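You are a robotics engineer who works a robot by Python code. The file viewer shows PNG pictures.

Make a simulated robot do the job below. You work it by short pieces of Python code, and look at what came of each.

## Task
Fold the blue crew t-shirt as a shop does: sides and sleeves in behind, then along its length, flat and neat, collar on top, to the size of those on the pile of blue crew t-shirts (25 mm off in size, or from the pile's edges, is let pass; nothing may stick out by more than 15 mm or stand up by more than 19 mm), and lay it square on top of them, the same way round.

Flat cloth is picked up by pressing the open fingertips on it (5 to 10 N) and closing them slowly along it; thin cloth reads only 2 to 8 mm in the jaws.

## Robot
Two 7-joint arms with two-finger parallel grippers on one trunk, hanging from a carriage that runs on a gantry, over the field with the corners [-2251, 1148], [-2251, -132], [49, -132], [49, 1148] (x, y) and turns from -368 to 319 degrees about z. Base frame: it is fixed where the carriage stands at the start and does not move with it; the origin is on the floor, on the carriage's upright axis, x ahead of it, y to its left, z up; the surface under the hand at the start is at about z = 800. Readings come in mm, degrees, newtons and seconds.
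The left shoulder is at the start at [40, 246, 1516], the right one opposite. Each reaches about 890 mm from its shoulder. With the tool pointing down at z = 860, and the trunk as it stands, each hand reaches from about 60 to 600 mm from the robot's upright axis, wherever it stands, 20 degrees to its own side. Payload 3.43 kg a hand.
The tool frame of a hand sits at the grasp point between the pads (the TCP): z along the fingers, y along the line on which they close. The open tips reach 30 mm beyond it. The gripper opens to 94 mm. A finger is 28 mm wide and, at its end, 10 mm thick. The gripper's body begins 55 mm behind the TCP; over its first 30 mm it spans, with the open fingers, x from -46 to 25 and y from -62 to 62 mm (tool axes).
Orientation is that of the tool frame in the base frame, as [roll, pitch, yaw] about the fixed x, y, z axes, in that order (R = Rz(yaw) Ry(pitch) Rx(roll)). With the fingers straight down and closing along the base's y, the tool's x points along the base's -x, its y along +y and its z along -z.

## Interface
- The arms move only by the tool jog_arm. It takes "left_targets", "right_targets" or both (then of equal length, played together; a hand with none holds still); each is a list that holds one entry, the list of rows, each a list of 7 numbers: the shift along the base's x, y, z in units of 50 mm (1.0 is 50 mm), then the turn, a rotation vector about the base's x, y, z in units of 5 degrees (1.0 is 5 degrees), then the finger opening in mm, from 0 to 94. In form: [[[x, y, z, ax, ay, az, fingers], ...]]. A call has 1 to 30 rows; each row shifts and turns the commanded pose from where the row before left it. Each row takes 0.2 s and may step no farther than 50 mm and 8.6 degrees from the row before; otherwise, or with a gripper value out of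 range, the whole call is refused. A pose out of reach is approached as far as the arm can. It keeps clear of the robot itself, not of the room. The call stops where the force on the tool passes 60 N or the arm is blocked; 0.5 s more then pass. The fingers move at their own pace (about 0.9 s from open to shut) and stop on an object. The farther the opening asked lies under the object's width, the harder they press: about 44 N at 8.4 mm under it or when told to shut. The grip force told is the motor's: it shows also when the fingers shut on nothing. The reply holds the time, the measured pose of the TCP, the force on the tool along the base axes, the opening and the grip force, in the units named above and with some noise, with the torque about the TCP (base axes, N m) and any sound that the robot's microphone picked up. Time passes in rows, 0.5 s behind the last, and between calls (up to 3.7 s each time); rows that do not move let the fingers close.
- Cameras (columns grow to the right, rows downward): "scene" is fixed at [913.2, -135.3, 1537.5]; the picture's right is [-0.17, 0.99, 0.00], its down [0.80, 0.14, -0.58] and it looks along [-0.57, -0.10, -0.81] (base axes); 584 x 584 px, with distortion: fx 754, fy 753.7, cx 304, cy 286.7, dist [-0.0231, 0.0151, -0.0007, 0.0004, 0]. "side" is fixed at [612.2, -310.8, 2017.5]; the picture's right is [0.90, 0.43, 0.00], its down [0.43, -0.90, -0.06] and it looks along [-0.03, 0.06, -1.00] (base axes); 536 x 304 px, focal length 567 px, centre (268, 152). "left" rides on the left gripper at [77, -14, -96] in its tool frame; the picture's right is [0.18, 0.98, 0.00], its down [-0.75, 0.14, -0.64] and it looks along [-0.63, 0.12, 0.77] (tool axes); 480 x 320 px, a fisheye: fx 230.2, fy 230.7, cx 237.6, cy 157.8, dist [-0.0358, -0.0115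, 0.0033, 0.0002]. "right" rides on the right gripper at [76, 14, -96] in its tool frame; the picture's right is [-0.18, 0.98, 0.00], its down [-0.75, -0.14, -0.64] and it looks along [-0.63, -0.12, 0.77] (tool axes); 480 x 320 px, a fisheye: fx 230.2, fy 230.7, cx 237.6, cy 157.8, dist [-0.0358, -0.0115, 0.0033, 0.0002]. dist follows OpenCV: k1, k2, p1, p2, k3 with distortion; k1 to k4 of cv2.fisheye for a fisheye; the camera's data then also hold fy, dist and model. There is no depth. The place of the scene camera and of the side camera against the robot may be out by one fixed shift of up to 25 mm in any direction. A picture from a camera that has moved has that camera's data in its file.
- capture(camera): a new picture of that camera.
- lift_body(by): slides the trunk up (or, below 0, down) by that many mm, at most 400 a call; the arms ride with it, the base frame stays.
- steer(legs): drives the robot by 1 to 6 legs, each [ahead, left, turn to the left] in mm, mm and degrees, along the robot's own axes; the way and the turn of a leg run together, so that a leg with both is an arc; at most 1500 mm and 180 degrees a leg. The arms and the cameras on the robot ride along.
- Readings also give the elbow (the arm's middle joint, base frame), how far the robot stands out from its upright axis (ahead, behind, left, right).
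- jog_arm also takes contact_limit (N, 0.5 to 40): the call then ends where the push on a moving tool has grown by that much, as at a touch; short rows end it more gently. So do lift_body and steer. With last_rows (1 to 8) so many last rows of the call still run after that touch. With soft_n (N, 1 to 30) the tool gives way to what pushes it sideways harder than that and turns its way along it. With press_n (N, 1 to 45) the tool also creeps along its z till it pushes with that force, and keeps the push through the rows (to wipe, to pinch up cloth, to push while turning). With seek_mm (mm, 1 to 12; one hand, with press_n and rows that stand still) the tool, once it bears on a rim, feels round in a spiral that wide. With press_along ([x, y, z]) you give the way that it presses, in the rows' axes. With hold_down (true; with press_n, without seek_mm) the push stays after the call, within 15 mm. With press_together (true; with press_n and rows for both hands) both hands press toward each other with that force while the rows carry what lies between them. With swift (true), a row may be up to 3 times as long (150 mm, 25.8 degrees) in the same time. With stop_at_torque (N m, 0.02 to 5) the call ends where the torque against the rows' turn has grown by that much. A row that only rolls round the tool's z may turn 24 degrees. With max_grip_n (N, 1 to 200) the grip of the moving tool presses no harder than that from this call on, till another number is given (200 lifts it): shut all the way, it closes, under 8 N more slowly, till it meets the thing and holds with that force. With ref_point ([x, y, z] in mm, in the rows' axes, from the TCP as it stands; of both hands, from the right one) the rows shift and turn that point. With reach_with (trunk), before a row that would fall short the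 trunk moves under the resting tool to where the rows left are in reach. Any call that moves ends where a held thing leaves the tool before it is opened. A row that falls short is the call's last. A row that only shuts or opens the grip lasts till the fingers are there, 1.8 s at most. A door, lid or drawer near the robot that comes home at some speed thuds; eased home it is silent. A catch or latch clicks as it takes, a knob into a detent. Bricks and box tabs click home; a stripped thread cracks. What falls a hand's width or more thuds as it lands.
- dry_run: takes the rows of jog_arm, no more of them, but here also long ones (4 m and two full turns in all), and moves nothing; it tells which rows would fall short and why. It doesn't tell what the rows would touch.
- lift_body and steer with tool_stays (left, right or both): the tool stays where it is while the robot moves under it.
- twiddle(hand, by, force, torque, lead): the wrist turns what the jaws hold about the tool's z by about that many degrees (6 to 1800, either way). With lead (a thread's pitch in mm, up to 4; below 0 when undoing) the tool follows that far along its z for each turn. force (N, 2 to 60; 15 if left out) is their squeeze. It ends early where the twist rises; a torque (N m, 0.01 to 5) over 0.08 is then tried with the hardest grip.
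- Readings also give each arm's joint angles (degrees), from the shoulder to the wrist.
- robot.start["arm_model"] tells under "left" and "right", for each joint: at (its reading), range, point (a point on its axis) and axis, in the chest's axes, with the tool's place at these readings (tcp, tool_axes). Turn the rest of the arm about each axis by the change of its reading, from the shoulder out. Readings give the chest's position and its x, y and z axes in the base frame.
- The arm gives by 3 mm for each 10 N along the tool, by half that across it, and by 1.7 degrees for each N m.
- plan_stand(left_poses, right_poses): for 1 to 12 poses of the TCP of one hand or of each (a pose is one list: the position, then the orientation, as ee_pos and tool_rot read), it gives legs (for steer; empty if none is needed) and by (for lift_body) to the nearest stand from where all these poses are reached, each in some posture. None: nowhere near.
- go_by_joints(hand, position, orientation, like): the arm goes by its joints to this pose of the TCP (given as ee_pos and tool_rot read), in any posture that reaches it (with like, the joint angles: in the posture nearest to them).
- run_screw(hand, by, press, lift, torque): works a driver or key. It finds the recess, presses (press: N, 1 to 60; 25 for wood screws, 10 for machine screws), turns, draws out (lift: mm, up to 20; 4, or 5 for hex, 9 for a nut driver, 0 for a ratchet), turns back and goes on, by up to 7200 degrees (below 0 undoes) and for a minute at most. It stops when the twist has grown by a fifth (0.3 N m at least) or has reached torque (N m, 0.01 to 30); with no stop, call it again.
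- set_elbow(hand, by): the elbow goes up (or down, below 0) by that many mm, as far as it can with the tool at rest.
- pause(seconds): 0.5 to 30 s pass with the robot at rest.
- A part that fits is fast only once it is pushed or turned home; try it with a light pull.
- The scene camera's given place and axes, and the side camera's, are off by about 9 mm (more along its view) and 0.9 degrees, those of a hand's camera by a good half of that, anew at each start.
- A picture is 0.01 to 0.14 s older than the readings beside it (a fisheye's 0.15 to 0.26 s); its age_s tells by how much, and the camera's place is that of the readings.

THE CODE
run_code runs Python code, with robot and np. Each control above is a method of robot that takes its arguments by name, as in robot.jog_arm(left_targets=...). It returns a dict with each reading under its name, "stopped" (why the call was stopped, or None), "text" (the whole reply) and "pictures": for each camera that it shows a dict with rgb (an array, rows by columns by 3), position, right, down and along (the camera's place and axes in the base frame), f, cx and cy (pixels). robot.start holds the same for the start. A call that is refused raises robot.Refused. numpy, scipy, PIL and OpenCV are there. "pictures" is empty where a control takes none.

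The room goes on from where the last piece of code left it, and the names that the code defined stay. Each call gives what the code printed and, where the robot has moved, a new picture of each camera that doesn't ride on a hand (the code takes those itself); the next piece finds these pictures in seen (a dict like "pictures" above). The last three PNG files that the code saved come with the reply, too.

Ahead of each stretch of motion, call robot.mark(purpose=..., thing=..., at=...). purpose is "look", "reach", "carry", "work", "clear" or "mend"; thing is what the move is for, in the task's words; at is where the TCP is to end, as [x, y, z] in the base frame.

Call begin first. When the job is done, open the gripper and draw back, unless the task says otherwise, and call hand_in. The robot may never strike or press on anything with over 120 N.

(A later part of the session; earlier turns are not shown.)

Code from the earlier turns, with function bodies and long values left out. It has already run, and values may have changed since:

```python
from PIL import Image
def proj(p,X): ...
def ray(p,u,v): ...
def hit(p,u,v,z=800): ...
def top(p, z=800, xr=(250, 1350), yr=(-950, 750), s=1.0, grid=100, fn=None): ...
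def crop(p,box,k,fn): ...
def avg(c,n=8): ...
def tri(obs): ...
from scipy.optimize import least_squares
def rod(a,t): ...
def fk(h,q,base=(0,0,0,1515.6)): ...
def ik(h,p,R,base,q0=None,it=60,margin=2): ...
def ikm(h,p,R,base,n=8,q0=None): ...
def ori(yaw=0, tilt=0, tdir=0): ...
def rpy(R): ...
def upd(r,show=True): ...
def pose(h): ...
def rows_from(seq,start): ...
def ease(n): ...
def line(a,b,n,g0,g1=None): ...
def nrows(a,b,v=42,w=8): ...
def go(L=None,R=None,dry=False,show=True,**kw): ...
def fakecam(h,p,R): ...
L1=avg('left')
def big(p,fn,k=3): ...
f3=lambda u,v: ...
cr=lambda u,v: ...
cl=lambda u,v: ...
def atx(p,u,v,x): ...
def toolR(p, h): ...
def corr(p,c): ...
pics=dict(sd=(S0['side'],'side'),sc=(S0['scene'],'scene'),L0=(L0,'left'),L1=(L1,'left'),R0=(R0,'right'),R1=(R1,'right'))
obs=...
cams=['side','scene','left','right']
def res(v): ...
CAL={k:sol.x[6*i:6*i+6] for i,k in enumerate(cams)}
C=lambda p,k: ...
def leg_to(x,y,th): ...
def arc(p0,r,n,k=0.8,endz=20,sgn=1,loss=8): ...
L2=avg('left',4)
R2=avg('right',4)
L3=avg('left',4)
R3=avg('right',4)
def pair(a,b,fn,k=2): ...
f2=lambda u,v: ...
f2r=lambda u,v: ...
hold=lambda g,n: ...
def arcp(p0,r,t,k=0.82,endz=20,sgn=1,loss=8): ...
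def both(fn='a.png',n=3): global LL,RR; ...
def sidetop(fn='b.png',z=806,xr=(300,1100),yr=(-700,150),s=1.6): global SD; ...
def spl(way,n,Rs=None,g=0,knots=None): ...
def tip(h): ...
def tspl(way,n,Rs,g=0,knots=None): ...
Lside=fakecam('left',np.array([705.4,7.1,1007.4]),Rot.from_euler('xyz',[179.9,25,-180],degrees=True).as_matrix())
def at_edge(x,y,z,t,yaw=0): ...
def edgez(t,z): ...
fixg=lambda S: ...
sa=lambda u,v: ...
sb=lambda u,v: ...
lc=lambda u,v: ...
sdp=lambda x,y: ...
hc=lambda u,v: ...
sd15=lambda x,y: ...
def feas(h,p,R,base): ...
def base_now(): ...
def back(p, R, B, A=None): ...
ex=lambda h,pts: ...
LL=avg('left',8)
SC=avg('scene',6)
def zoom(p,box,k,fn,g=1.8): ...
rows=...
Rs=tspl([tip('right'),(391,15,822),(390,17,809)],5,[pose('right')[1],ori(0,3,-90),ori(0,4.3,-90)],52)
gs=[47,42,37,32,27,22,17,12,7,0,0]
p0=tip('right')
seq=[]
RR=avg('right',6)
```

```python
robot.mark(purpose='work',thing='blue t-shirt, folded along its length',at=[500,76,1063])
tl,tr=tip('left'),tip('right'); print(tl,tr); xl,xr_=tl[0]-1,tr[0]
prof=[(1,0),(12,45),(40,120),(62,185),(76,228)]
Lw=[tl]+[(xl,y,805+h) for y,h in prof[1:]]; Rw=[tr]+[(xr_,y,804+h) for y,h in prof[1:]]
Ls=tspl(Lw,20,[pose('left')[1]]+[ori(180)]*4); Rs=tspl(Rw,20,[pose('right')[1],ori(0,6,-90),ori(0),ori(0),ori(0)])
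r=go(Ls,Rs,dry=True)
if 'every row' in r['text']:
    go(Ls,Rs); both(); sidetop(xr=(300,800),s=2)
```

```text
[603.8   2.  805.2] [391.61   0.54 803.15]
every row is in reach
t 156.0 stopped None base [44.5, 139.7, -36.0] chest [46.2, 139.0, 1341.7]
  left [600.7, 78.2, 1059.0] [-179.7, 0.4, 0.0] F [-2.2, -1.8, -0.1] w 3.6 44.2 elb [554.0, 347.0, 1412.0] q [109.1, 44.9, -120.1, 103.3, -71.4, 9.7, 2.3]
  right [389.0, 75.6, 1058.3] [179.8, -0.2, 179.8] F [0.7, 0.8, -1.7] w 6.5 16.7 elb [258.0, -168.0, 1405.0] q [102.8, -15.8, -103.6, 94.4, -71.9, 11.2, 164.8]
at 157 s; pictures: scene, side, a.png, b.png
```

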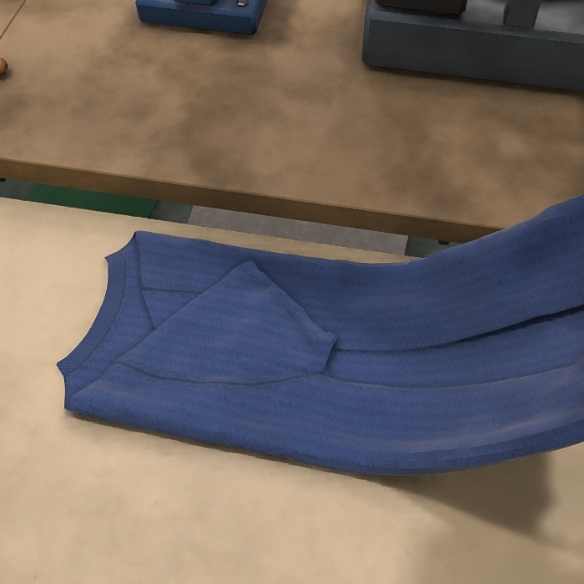

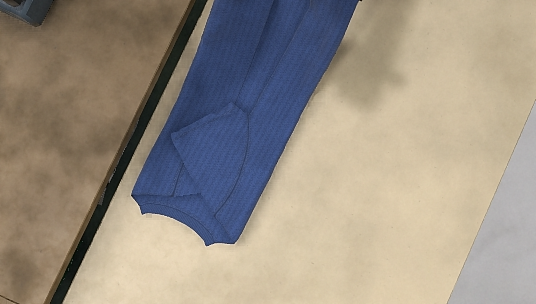

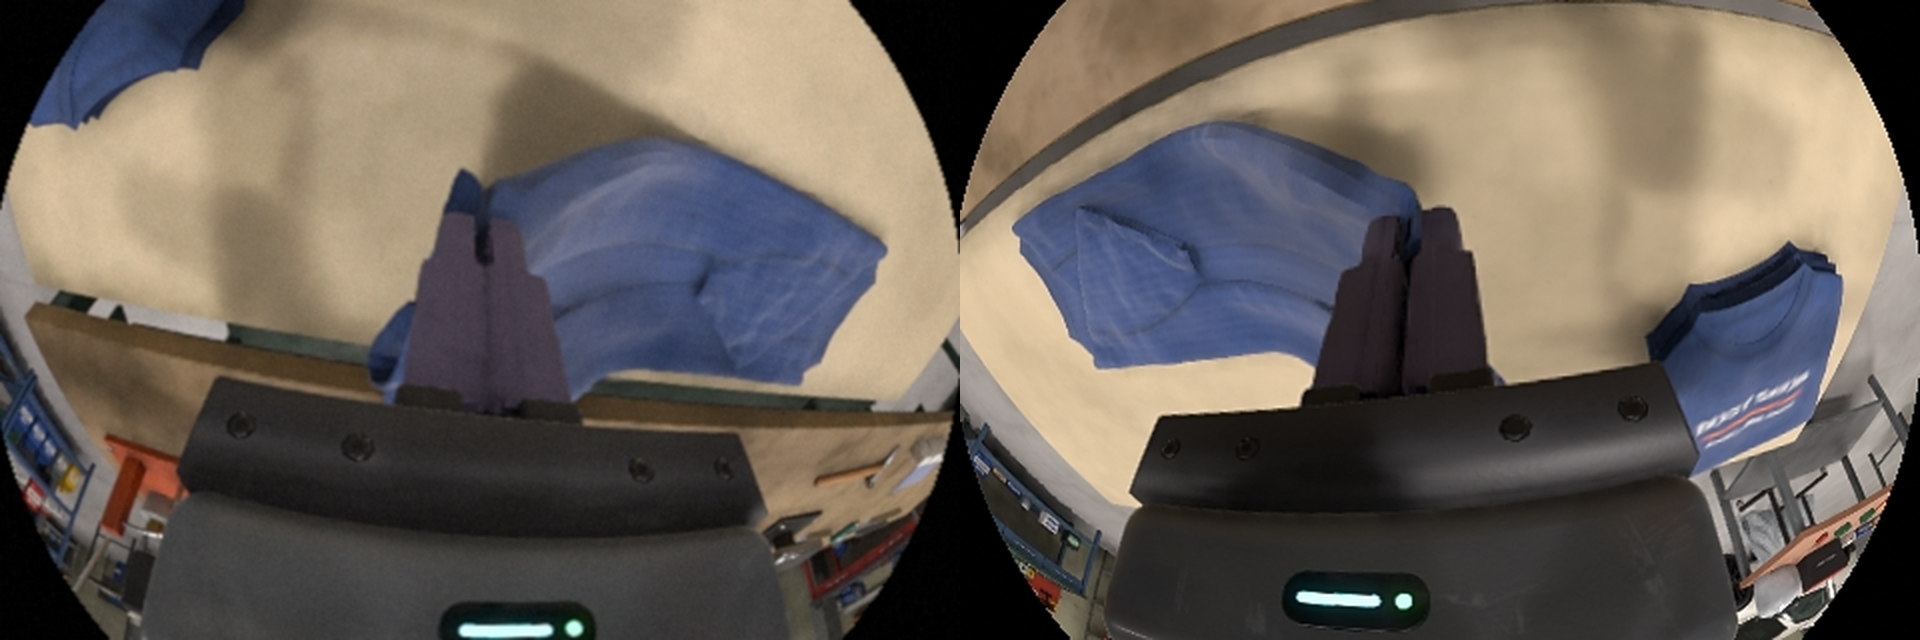

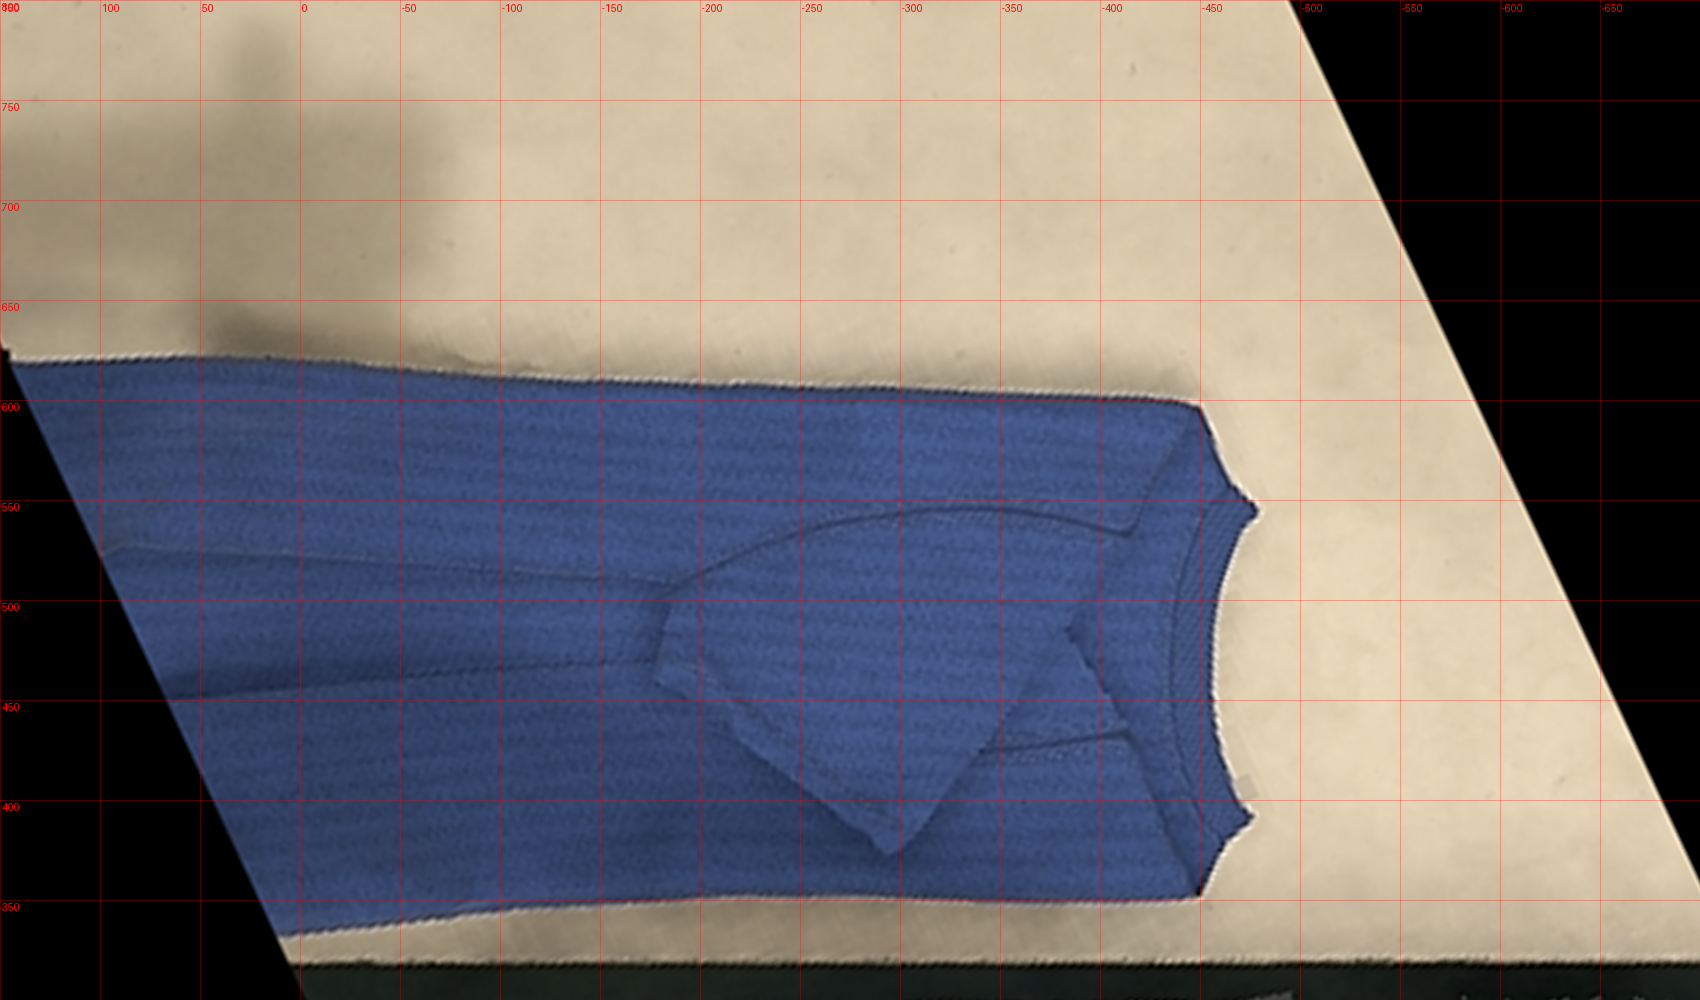

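```python
RP=avg('right',10); LP=avg('left',6)
zoom(RP,(330,105,460,250),8,'a.png',1.5); zoom(L1,(150,45,310,180),8,'b.png',1.5); zoom(Lside,(360,35,480,180),8,'c.png',1.5)
```

```text
at 157 s; pictures: a.png, b.png, c.png
```

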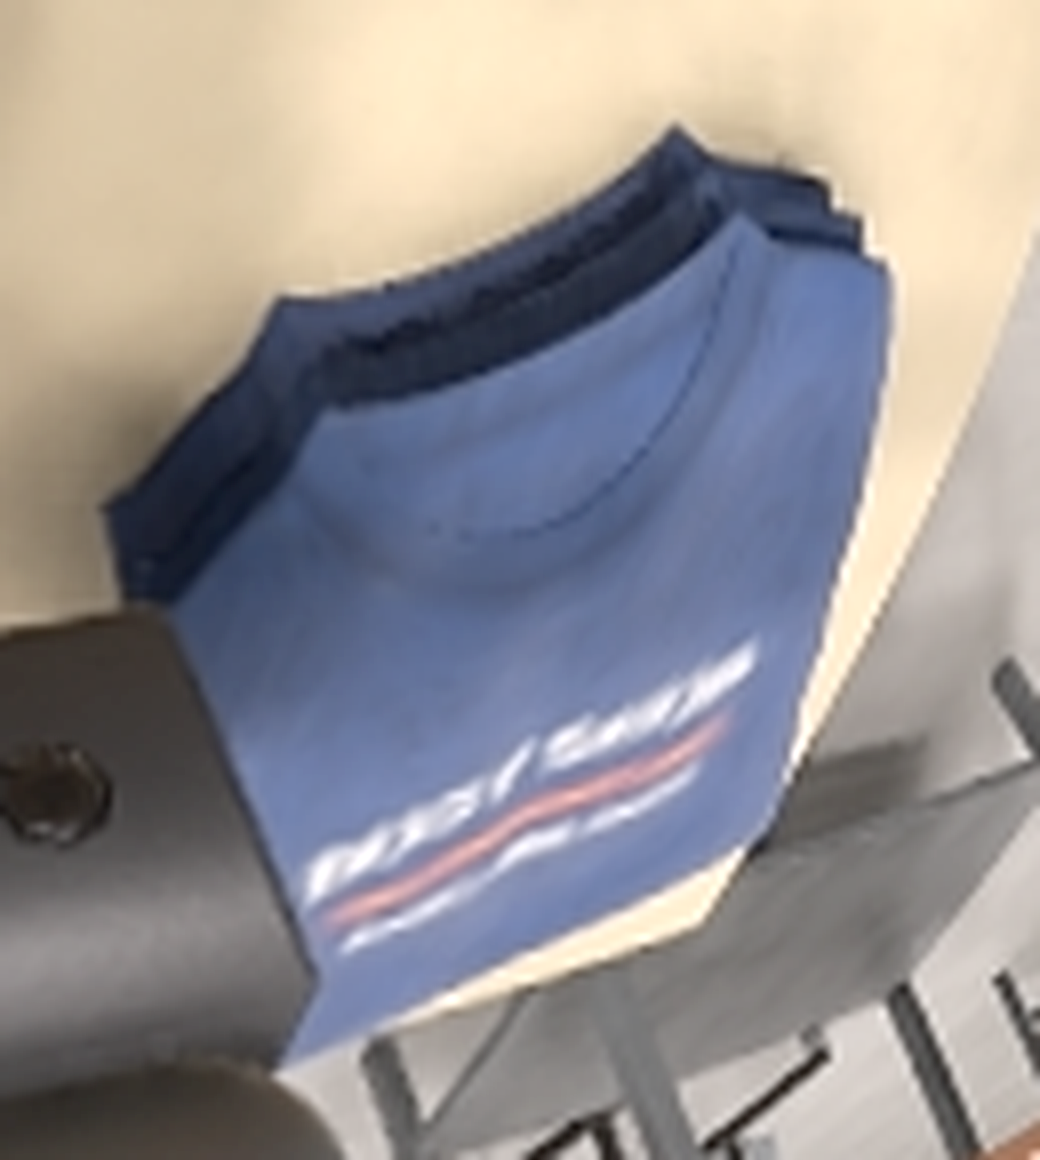

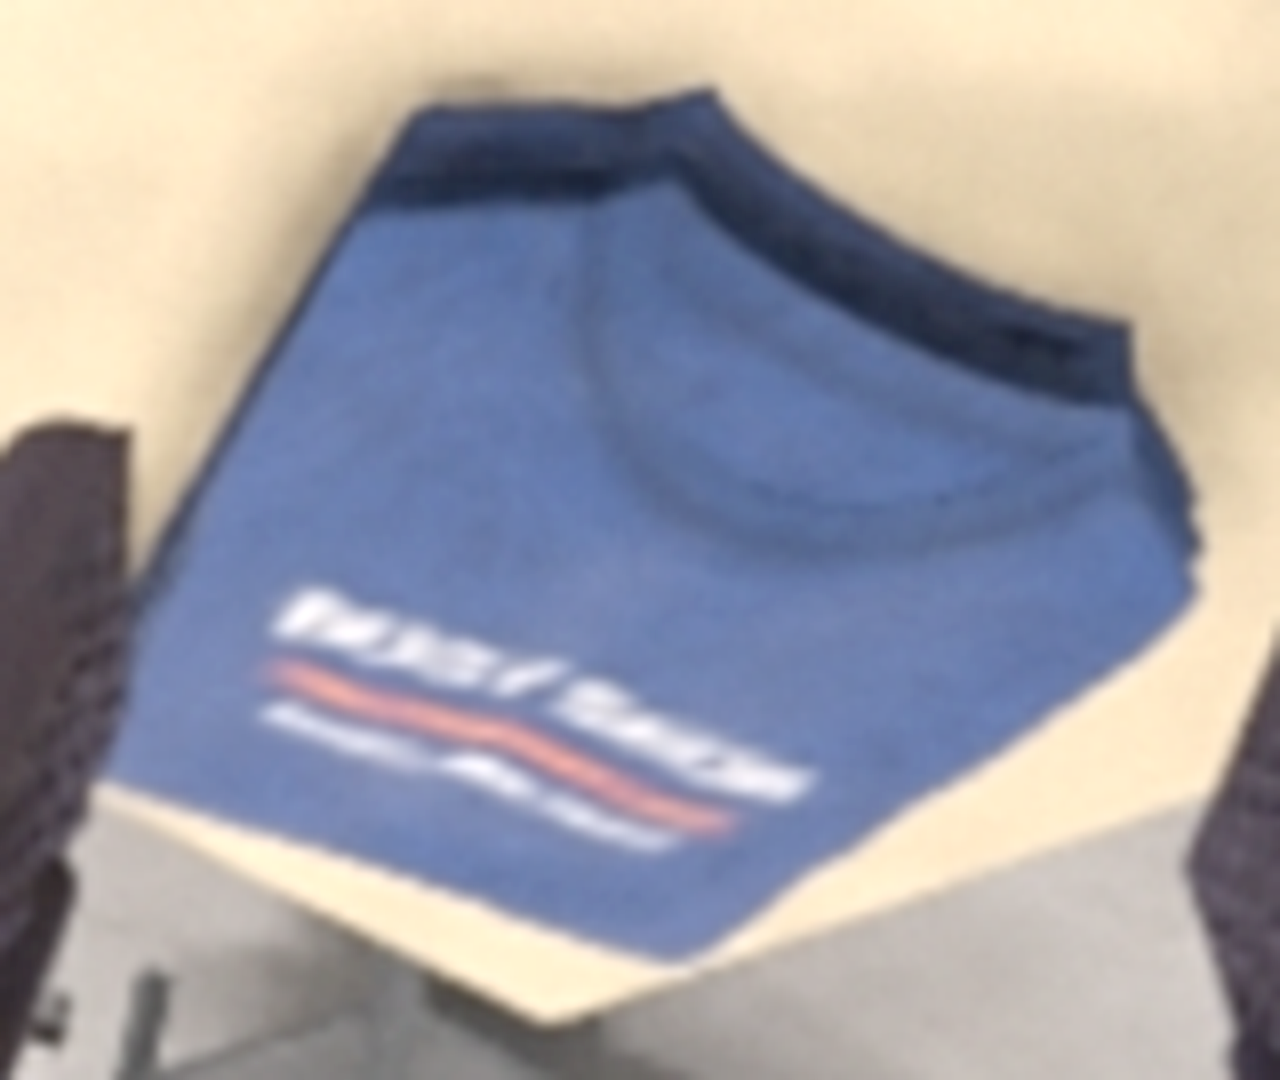

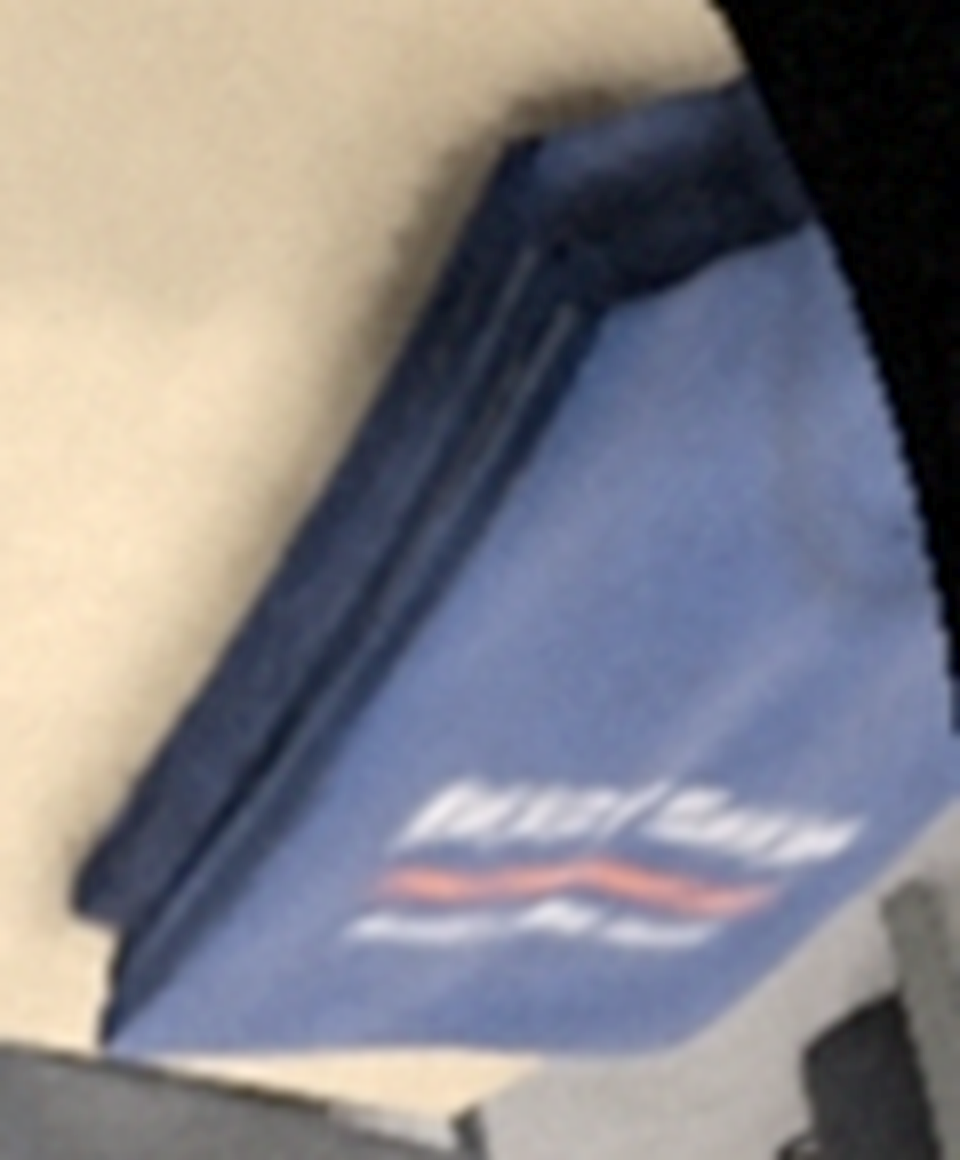

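```python
z8=lambda x0,y0:(lambda u,v:(x0+(u+.5)/8-.5,y0+(v+.5)/8-.5))
rp,l1,ls=z8(330,105),z8(150,45),z8(360,35)
pics.update(RP=(RP,'right'),LS=(Lside,'left'),L2=(L2,'left'),L3=(L3,'left'),R2=(R2,'right'),R3=(R3,'right'))
obs['hemN'].update(L2=f2(504,94),L3=f2(538,201)); obs['slN2'].update(R2=f2r(1418,63),R3=f2r(1399,141)); obs['slN1'].update(R2=f2r(1585,135),R3=f2r(1698,275))
obs['nRb'].update(RP=rp(280,295),L1=l1(712,88)); obs['nLb'].update(RP=rp(676,122),L1=l1(1130,322))
obs['nRt'].update(RP=rp(325,405),L1=l1(672,178)); obs['nLt'].update(RP=rp(745,212),L1=l1(1130,407))
obs['print'].update(RP=rp(322,922),L1=l1(262,668),LS=ls(372,885))
obs['print2']=dict(RP=rp(728,725),L1=l1(738,825),LS=ls(780,892))
obs['sRt']=dict(RP=rp(172,608),L1=l1(360,215),LS=ls(598,315))
obs['sRb']=dict(RP=rp(103,508),L1=l1(418,108),LS=ls(510,145),R0=cr(385,412))
obs['sLt']=dict(RP=rp(890,265),L1=l1(1200,595),L0=cl(1280,452))
obs['fLt']=dict(RP=rp(768,838),L1=l1(690,966),LS=ls(680,1048))
obs['fRt']=dict(LS=ls(105,1050),R0=cr(300,848))
obs['fRb']=dict(LS=ls(75,905),R0=cr(266,780))
obs['tabFL']=dict(RP=rp(708,918),L1=l1(548,1027),LS=ls(452,1117))
zpri=dict(hemN=805,hemF=805,pitN=805,slN1=805,slN2=802,tabNL=800,tabFL=800)
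names=list(obs)
X0=np.array([tri([(C(pics[k][0],pics[k][1]),*uv) for k,uv in obs[n].items()])[0] for n in names])
sol=least_squares(res,np.r_[np.concatenate([CAL[k] for k in cams]),X0.ravel()],loss='soft_l1')
CAL={k:sol.x[6*i:6*i+6] for i,k in enumerate(cams)}; print(CAL)
PT=dict(zip(names,sol.x[24:].reshape(-1,3)))
for n,x in PT.items(): print(n,x.round(1),{k:(proj(corr(pics[k][0],CAL[pics[k][1]]),x)-uv).round(1).tolist() for k,uv in obs[n].items()})
ax=((PT['fLt']-PT['sLt'])+(PT['fRt']-PT['sRt']))[:2]; ax/=np.linalg.norm(ax); lat=np.array([-ax[1],ax[0]]); print('heading',np.degrees(np.arctan2(ax[1],ax[0])))
O=(PT['nRt']+PT['nLt'])[:2]/2; print(O)
for n in ('nRt','nLt','sRt','sLt','fRt','fLt','nRb','nLb','sRb','fRb','print','print2'): print(n,round((PT[n][:2]-O)@ax),round((PT[n][:2]-O)@lat),round(PT[n][2]))
```

```text
{'side': array([-0.03,  0.1 ,  0.15, -0.32, -1.73, -8.55]), 'scene': array([-0.35, -0.01, -0.8 , -3.85, -7.12,  3.53]), 'left': array([ 0.28,  0.48,  0.14, -1.57, -0.26, -3.65]), 'right': array([-0.02,  0.15, -0.2 ,  4.7 ,  1.9 , -6.73])}
hemN [448.9  38.9 805. ] {'sd': [0.5, 0.2], 'sc': [0.0, -0.0], 'L0': [0.4, -0.1], 'R0': [0.2, 0.1], 'L2': [0.1, -0.2], 'L3': [-0.2, -0.0]}
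hemF [941.4  40.4 804.7] {'sd': [0.0, -0.4], 'L1': [-0.1, -0.1], 'R1': [-0.6, 0.1]}
pitN [ 448.  -372.9  802.5] {'sd': [0.3, 0.1], 'sc': [-0.2, -0.3], 'L0': [-0.1, -0.3], 'R0': [0.6, -0.5], 'R1': [-0.5, 0.3]}
slN1 [ 402.9 -355.1  804.9] {'sd': [-0.5, 0.7], 'sc': [0.2, -0.1], 'L0': [-0.0, 0.2], 'R0': [0.5, -0.1], 'R1': [-0.0, -0.3], 'R2': [0.4, 0.5], 'R3': [-0.2, -0.0]}
slN2 [ 318.7 -489.5  803.3] {'sd': [-0.3, -1.2], 'sc': [-0.1, 0.6], 'L0': [-0.9, 0.0], 'R0': [0.0, 0.1], 'R2': [-0.0, -0.2], 'R3': [-0.0, -0.0]}
tabNL [320.4 706.8 799.1] {'L0': [-0.2, 2.0], 'L1': [0.7, -0.3]}
nRb [611.6 320.1 801.9] {'L1': [-0.2, -0.1], 'R0': [-0.1, -0.5], 'L0': [0.3, -0.1], 'RP': [0.1, 0.3]}
nLb [570.7 461.7 799.2] {'L1': [0.2, -0.0], 'L0': [-0.2, 0.0], 'RP': [0.1, 0.1]}
nRt [619.6 318.  838.1] {'L1': [0.0, 0.2], 'R0': [0.1, -0.4], 'RP': [-0.2, 0.1]}
nLt [566.8 448.1 849.2] {'L1': [0.5, 0.3], 'L0': [-0.1, -0.3], 'RP': [-0.6, 0.3]}
print [848.1 369.5 858.1] {'L1': [0.7, -0.2], 'R0': [-0.6, 0.6], 'RP': [-0.1, 0.3], 'LS': [0.1, -0.1]}
mb [  39.9 -209.   858.1] {'R1': [0.5, -0.0], 'sc': [0.7, 0.1], 'sd': [-0.1, 1.2]}
print2 [787.7 537.2 859.2] {'RP': [0.0, -0.7], 'L1': [-0.2, -0.1], 'LS': [0.0, 0.5]}
sRt [679.4 275.9 845.8] {'RP': [-1.1, 0.7], 'L1': [3.3, 0.7], 'LS': [-0.0, -0.3]}
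sRb [674.8 271.5 805.7] {'RP': [0.3, -0.4], 'L1': [-0.8, 0.2], 'LS': [-0.1, -0.2], 'R0': [0.6, 0.1]}
sLt [589.9 524.8 854.5] {'RP': [-0.1, 0.2], 'L1': [0.0, 0.2], 'L0': [0.0, -0.4]}
fLt [877.4 609.5 860.6] {'RP': [-0.1, -1.2], 'L1': [-0.4, 0.1], 'LS': [0.1, 0.3]}
fRt [956.8 358.8 858.7] {'LS': [-0.2, -0.0], 'R0': [0.6, -0.1]}
fRb [956.9 357.3 811.4] {'LS': [-0.2, -0.0], 'R0': [0.5, -0.1]}
tabFL [1063.4  706.2  800.9] {'RP': [-0.2, 0.0], 'L1': [1.1, -0.1], 'LS': [-0.5, 0.1]}
heading 16.515521976968998
[593.19 383.01]
nRt 7 -70 838
nLt -7 70 849
sRt 52 -127 846
sLt 37 137 854
fRt 342 -127 859
fLt 337 136 861
nRb 0 -66 802
nLb 1 82 799
sRb 47 -130 806
fRb 341 -128 811
print 241 -85 858
print2 230 93 859
at 157 s; pictures: none, as the robot has not moved
```

```python
tl,tr=tip('left'),tip('right'); print(tl,tr)
Ls=tspl([tl,(593,82,1012)],4,[pose('left')[1],ori(180)]); Rs=tspl([tr,(381,82,1011)],4,[pose('right')[1],ori(0)])
r=go(Ls,Rs,dry=True)
if 'every row' in r['text']:
    go(Ls,Rs)
    r=upd(robot.steer(legs=[leg_to(45,-126,-36)])); both(); sidetop(xr=(300,800),s=2); print(tip('left'),tip('right'))
```

```text
[ 600.49   78.36 1029.  ] [ 388.9    75.71 1028.3 ]
every row is in reach
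t 158.1 stopped None base [44.5, 139.7, -36.0] chest [46.3, 138.9, 1341.7]
  left [593.7, 81.7, 1041.8] [179.9, -0.2, 0.0] F [-2.6, 0.2, 0.3] w 3.6 43.8 elb [556.0, 351.0, 1402.0] q [107.2, 45.8, -120.3, 105.1, -69.7, 6.8, 3.2]
  right [381.7, 81.6, 1041.1] [-179.8, 0.0, -179.9] F [-0.4, 0.7, -0.8] w 6.5 16.8 elb [261.0, -163.0, 1394.0] q [101.0, -16.9, -104.9, 94.8, -71.3, 9.0, 165.8]
t 160.3 stopped None base [50.7, -128.8, -35.8] chest [47.6, -128.0, 1341.7]
  left [594.6, -185.5, 1042.5] [179.9, -0.1, -0.1] F [-3.0, -0.6, -1.0] w 3.6 43.9 elb [557.0, 84.0, 1403.0] q [107.3, 45.8, -120.3, 105.2, -69.8, 6.9, 3.3]
  right [382.4, -185.3, 1040.8] [-179.8, -0.1, 180.0] F [-1.3, -0.7, -2.2] w 6.5 16.9 elb [262.0, -430.0, 1394.0] q [100.9, -16.8, -104.9, 94.9, -71.3, 9.0, 165.9]
[ 594.65 -185.55 1012.5 ] [ 382.35 -185.4  1010.8 ]
at 161 s; pictures: scene, side, a.png, b.png
```

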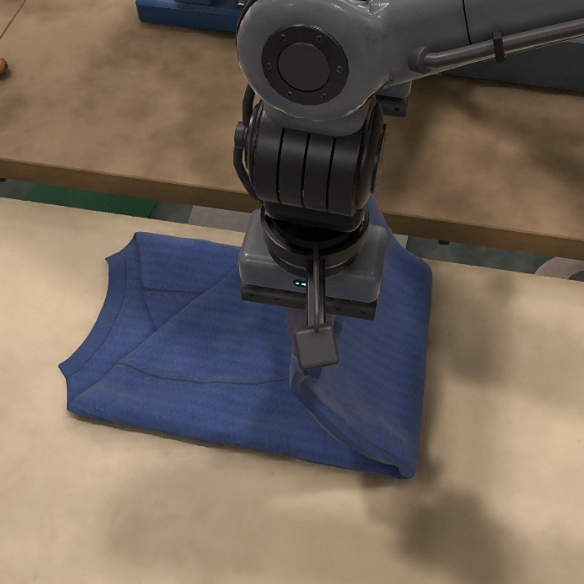

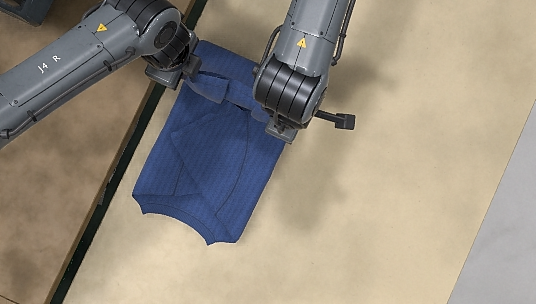

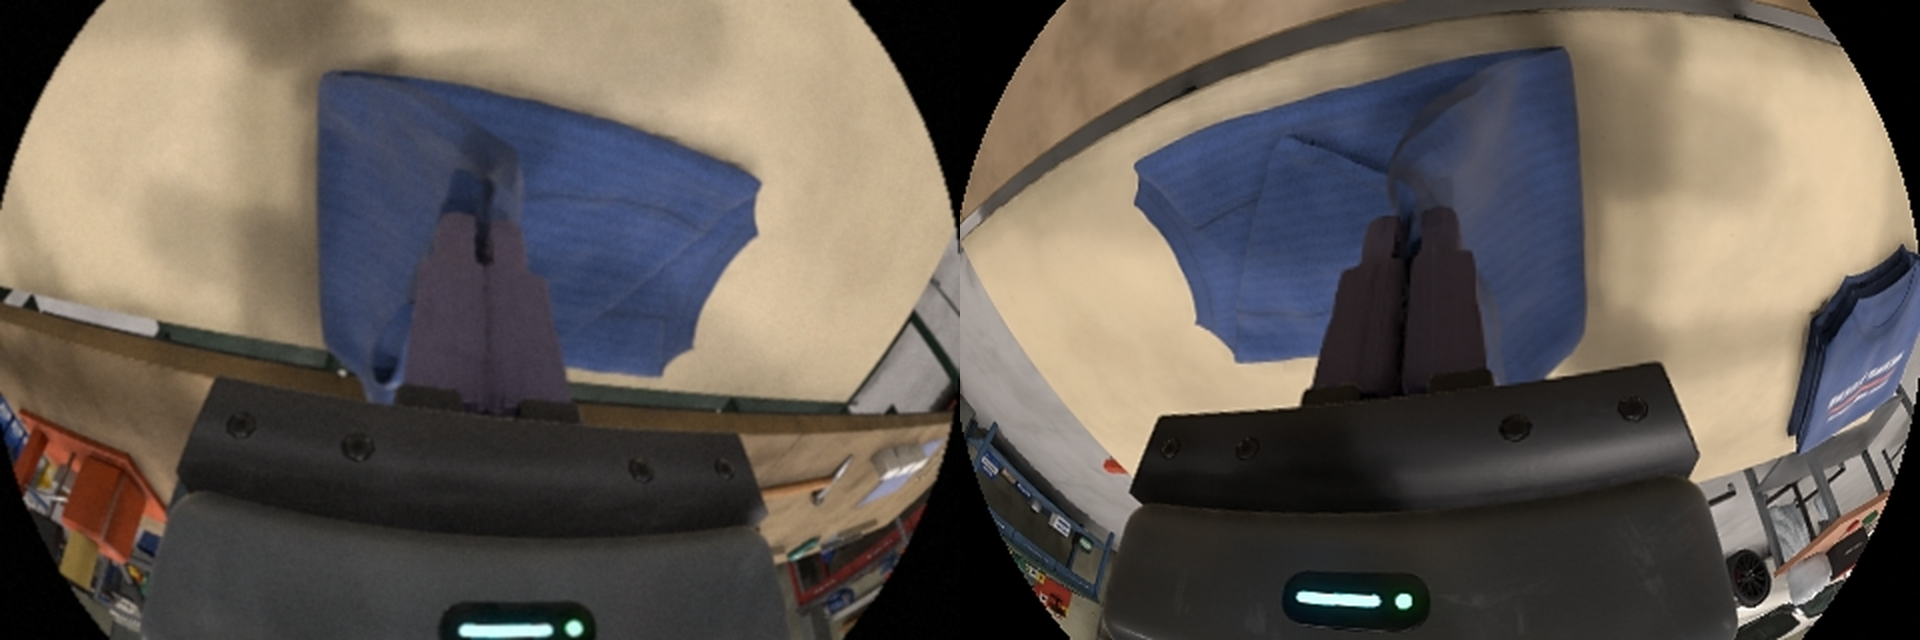

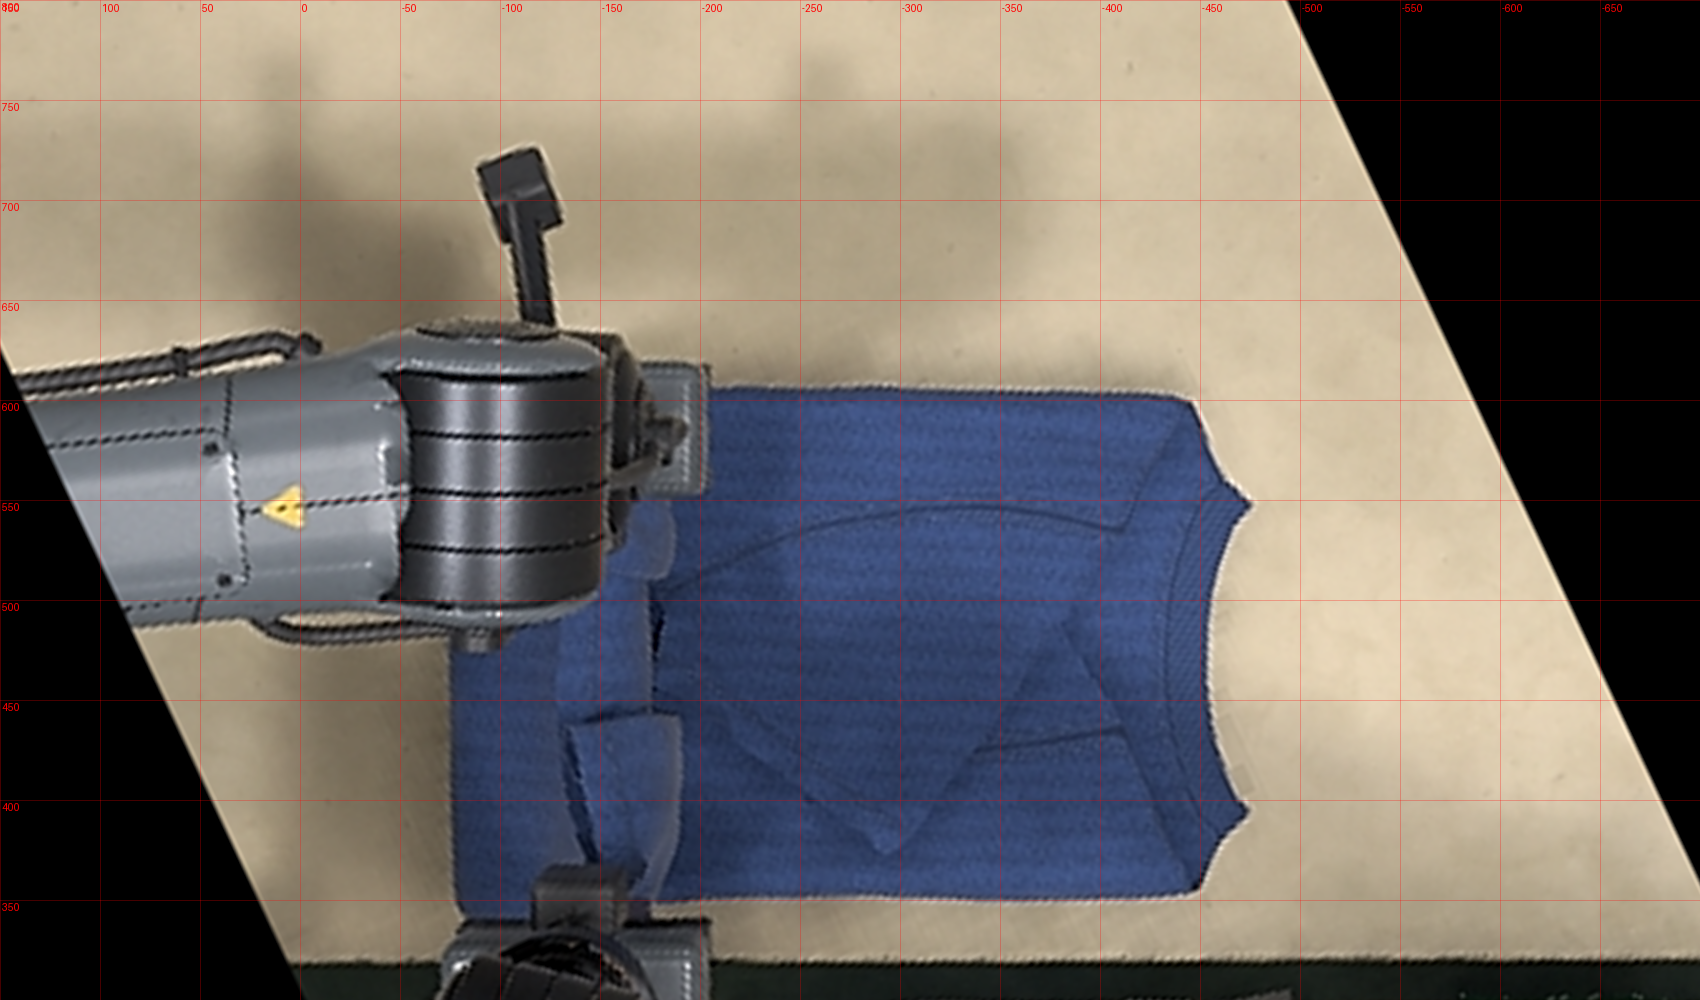

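```python
tl,tr=tip('left'),tip('right')
Ls=tspl([tl,(590,-240,805+186),(586,-287,805+148)],9,[pose('left')[1],ori(180,5,90),ori(180,10,90)]); Rs=tspl([tr,(378,-240,804+186),(374,-287,804+148)],9,[pose('right')[1],ori(0,5,90),ori(0,10,90)])
r=go(Ls,Rs,dry=True)
if 'every row' in r['text']:
    go(Ls,Rs); both(); sidetop(z=815,xr=(300,700),yr=(-550,50),s=2.6)
```

```text
every row is in reach
t 163.8 stopped None base [50.8, -129.3, -35.8] chest [47.7, -128.2, 1342.3]
  left [585.5, -292.5, 982.4] [-170.2, -0.3, 0.1] F [-2.1, 0.7, 0.9] w 3.6 44.2 elb [539.0, -80.0, 1364.0] q [96.6, 18.3, -120.9, 77.8, -73.0, 12.7, 4.6]
  right [374.9, -291.9, 982.8] [170.1, 0.1, 179.9] F [0.5, 0.6, -0.2] w 6.5 16.7 elb [213.0, -548.0, 1353.0] q [93.8, 4.5, -111.9, 101.5, -59.5, 4.3, 150.7]
at 164 s; pictures: scene, side, a.png, b.png
```

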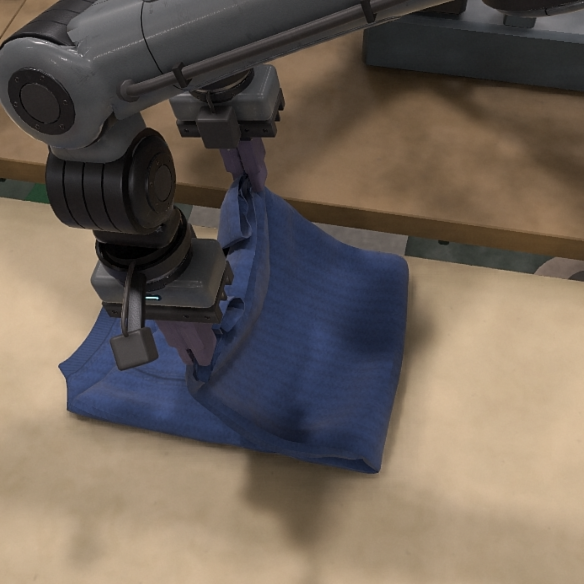

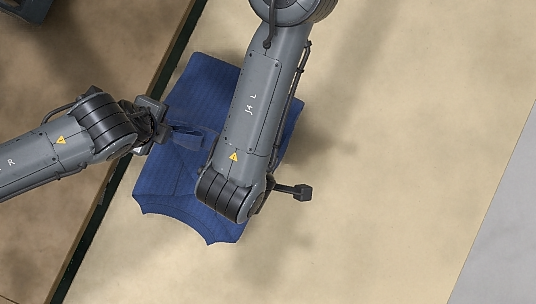

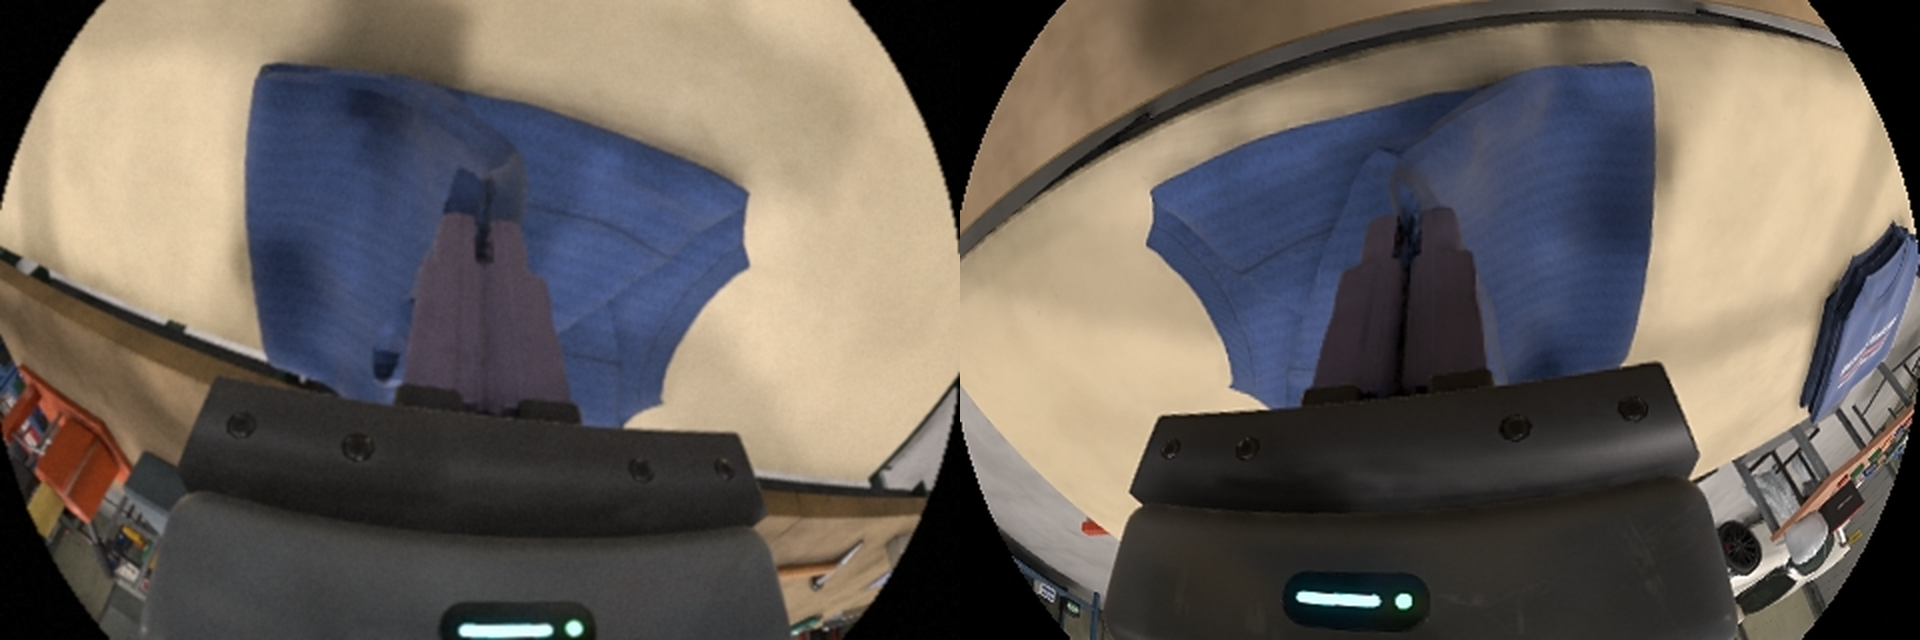

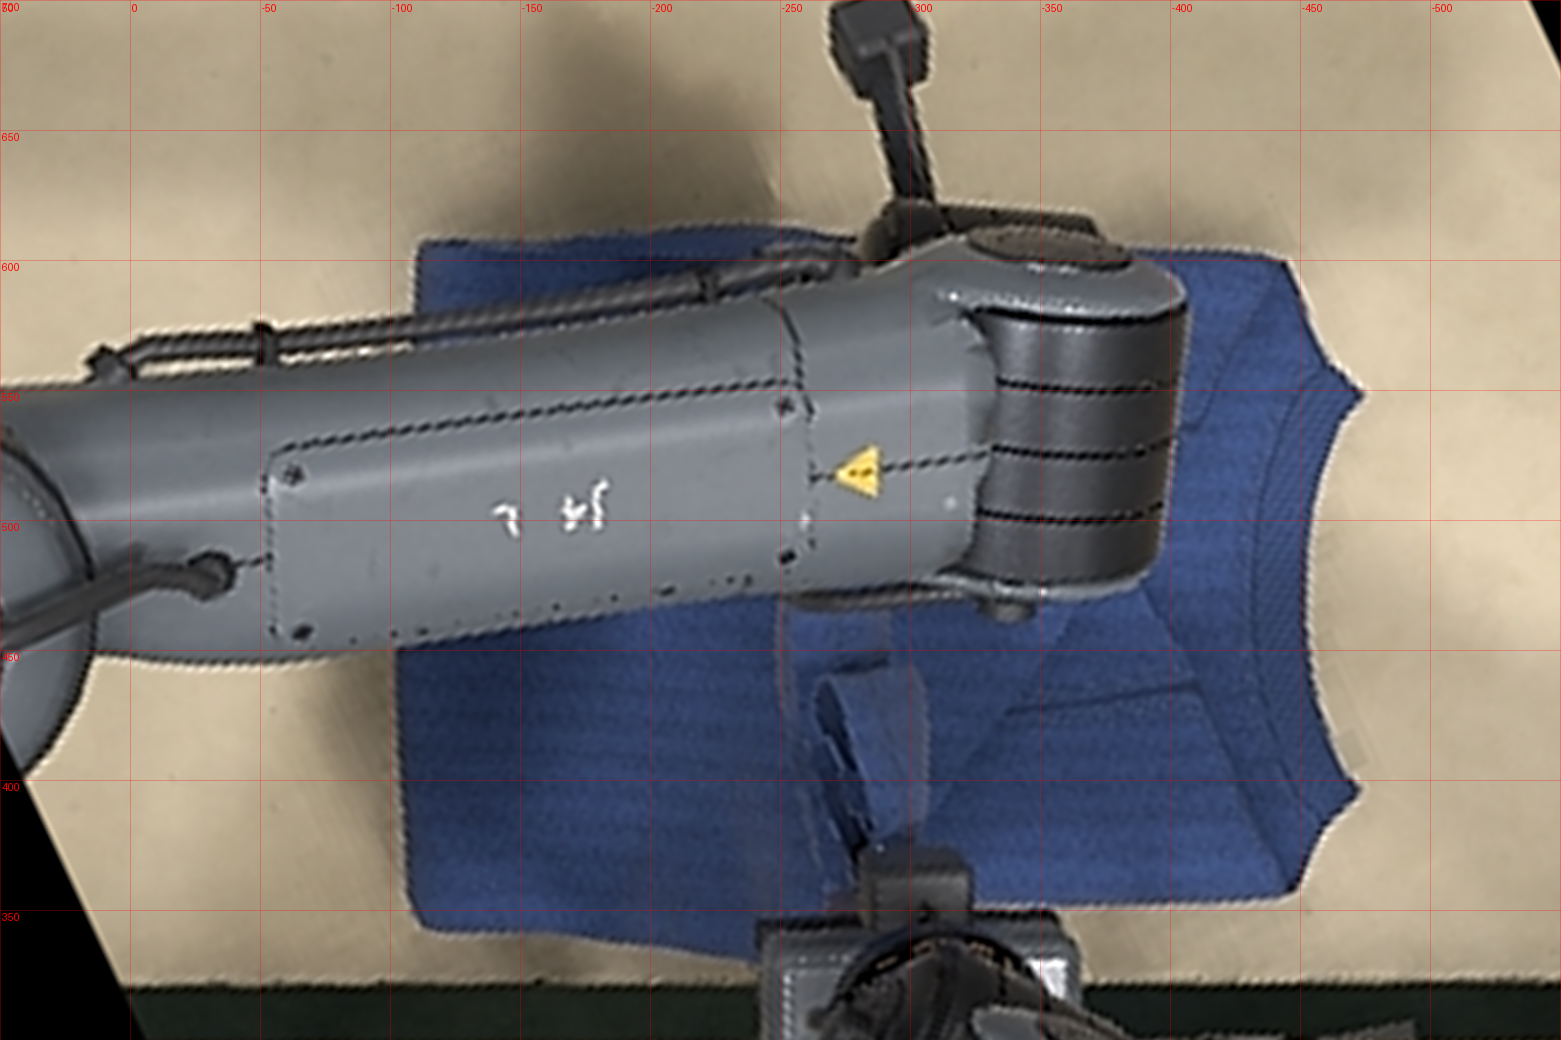

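```python
tl,tr=tip('left'),tip('right')
Ls=tspl([tl,(584,-335,805+108),(583,-376,805+64)],8,[pose('left')[1],ori(180,15,90),ori(180,20,90)]); Rs=tspl([tr,(373,-336,804+108),(372,-378,804+64)],8,[pose('right')[1],ori(0,15,90),ori(0,20,90)])
r=go(Ls,Rs,dry=True)
if 'every row' in r['text']:
    go(Ls,Rs); both(); sidetop(z=815,xr=(300,700),yr=(-550,50),s=2.6)
```

```text
left hand would fall short: row 7, 8 (row 7: joint 3 at its end (1 is at the shoulder); short by 17.0 mm and 1.0 degrees; another posture of the arm reaches the last pose; with reach_with the robot looks for a place from which the rows are in reach)
at 164 s; pictures: scene, side
```

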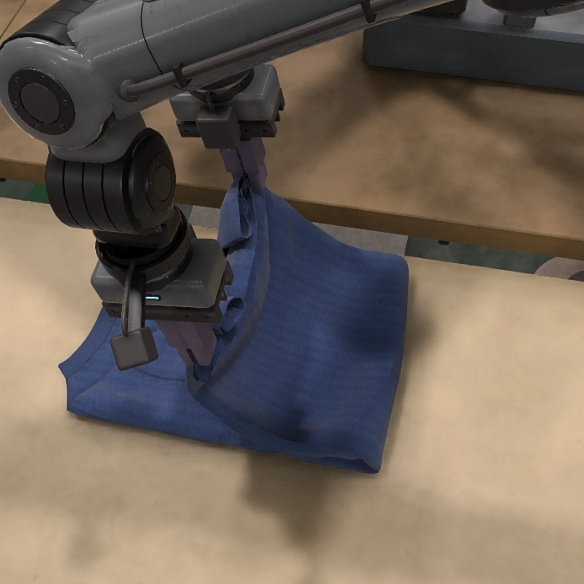

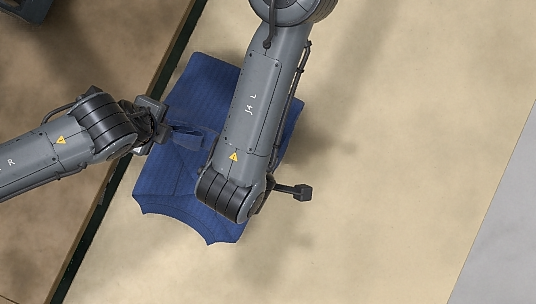

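```python
r=upd(robot.steer(legs=[[0,0,-11]],tool_stays='both'))
r=upd(robot.lift_body(by=-35,tool_stays='both'))
tl,tr=tip('left'),tip('right'); print(tl,tr)
Ls=tspl([tl,(584,-335,805+108),(583,-376,805+64)],8,[pose('left')[1],ori(180,15,90),ori(180,20,90)]); Rs=tspl([tr,(373,-336,804+108),(372,-378,804+64)],8,[pose('right')[1],ori(0,15,90),ori(0,20,90)])
r=go(Ls,Rs,dry=True)
if 'every row' in r['text']:
    go(Ls,Rs); both(); sidetop(z=815,xr=(300,700),yr=(-550,50),s=2.6)
```

```text
t 166.1 stopped None base [47.1, -130.1, -46.6] chest [47.7, -128.1, 1341.4]
  left [586.2, -290.8, 982.2] [-170.1, -0.1, 0.0] F [-0.8, 0.2, -0.3] w 3.6 44.3 elb [581.0, -80.0, 1372.0] q [99.4, 35.5, -122.9, 91.4, -72.2, 8.8, 10.8]
  right [375.3, -291.4, 982.2] [170.0, 0.0, -179.7] F [0.0, -0.4, -1.3] w 6.5 16.5 elb [177.0, -517.0, 1352.0] q [93.8, -7.7, -111.6, 91.9, -59.7, 9.1, 143.3]
t 167.3 stopped None base [47.1, -130.1, -46.6] chest [47.7, -128.2, 1308.2]
  left [586.0, -290.9, 982.9] [-170.1, -0.1, 0.0] F [-1.2, 0.7, -0.7] w 3.6 44.1 elb [581.0, -72.0, 1356.0] q [102.9, 36.6, -121.5, 93.7, -75.6, 10.7, 11.1]
  right [375.5, -291.6, 982.8] [169.9, 0.0, -179.8] F [-0.1, 0.2, -1.8] w 6.5 16.1 elb [173.0, -521.0, 1338.0] q [96.9, -6.6, -108.4, 94.1, -62.2, 11.3, 144.8]
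[ 586.05 -285.74  953.35] [ 375.48 -286.34  953.26]
every row is in reach
t 169.5 stopped None base [47.0, -130.1, -46.6] chest [47.7, -128.0, 1305.9]
  left [583.1, -385.7, 896.6] [-160.2, -0.2, 0.1] F [-2.2, 1.2, -0.5] w 3.6 44.0 elb [493.0, -229.0, 1273.0] q [87.8, 5.6, -129.5, 48.8, -78.3, 24.0, -0.9]
  right [372.1, -387.8, 895.6] [160.3, 0.2, -179.8] F [0.5, 0.0, -0.4] w 6.5 16.5 elb [130.0, -571.0, 1281.0] q [88.2, 4.2, -117.2, 84.0, -51.3, 17.1, 125.3]
at 170 s; pictures: scene, side, a.png, b.png
```

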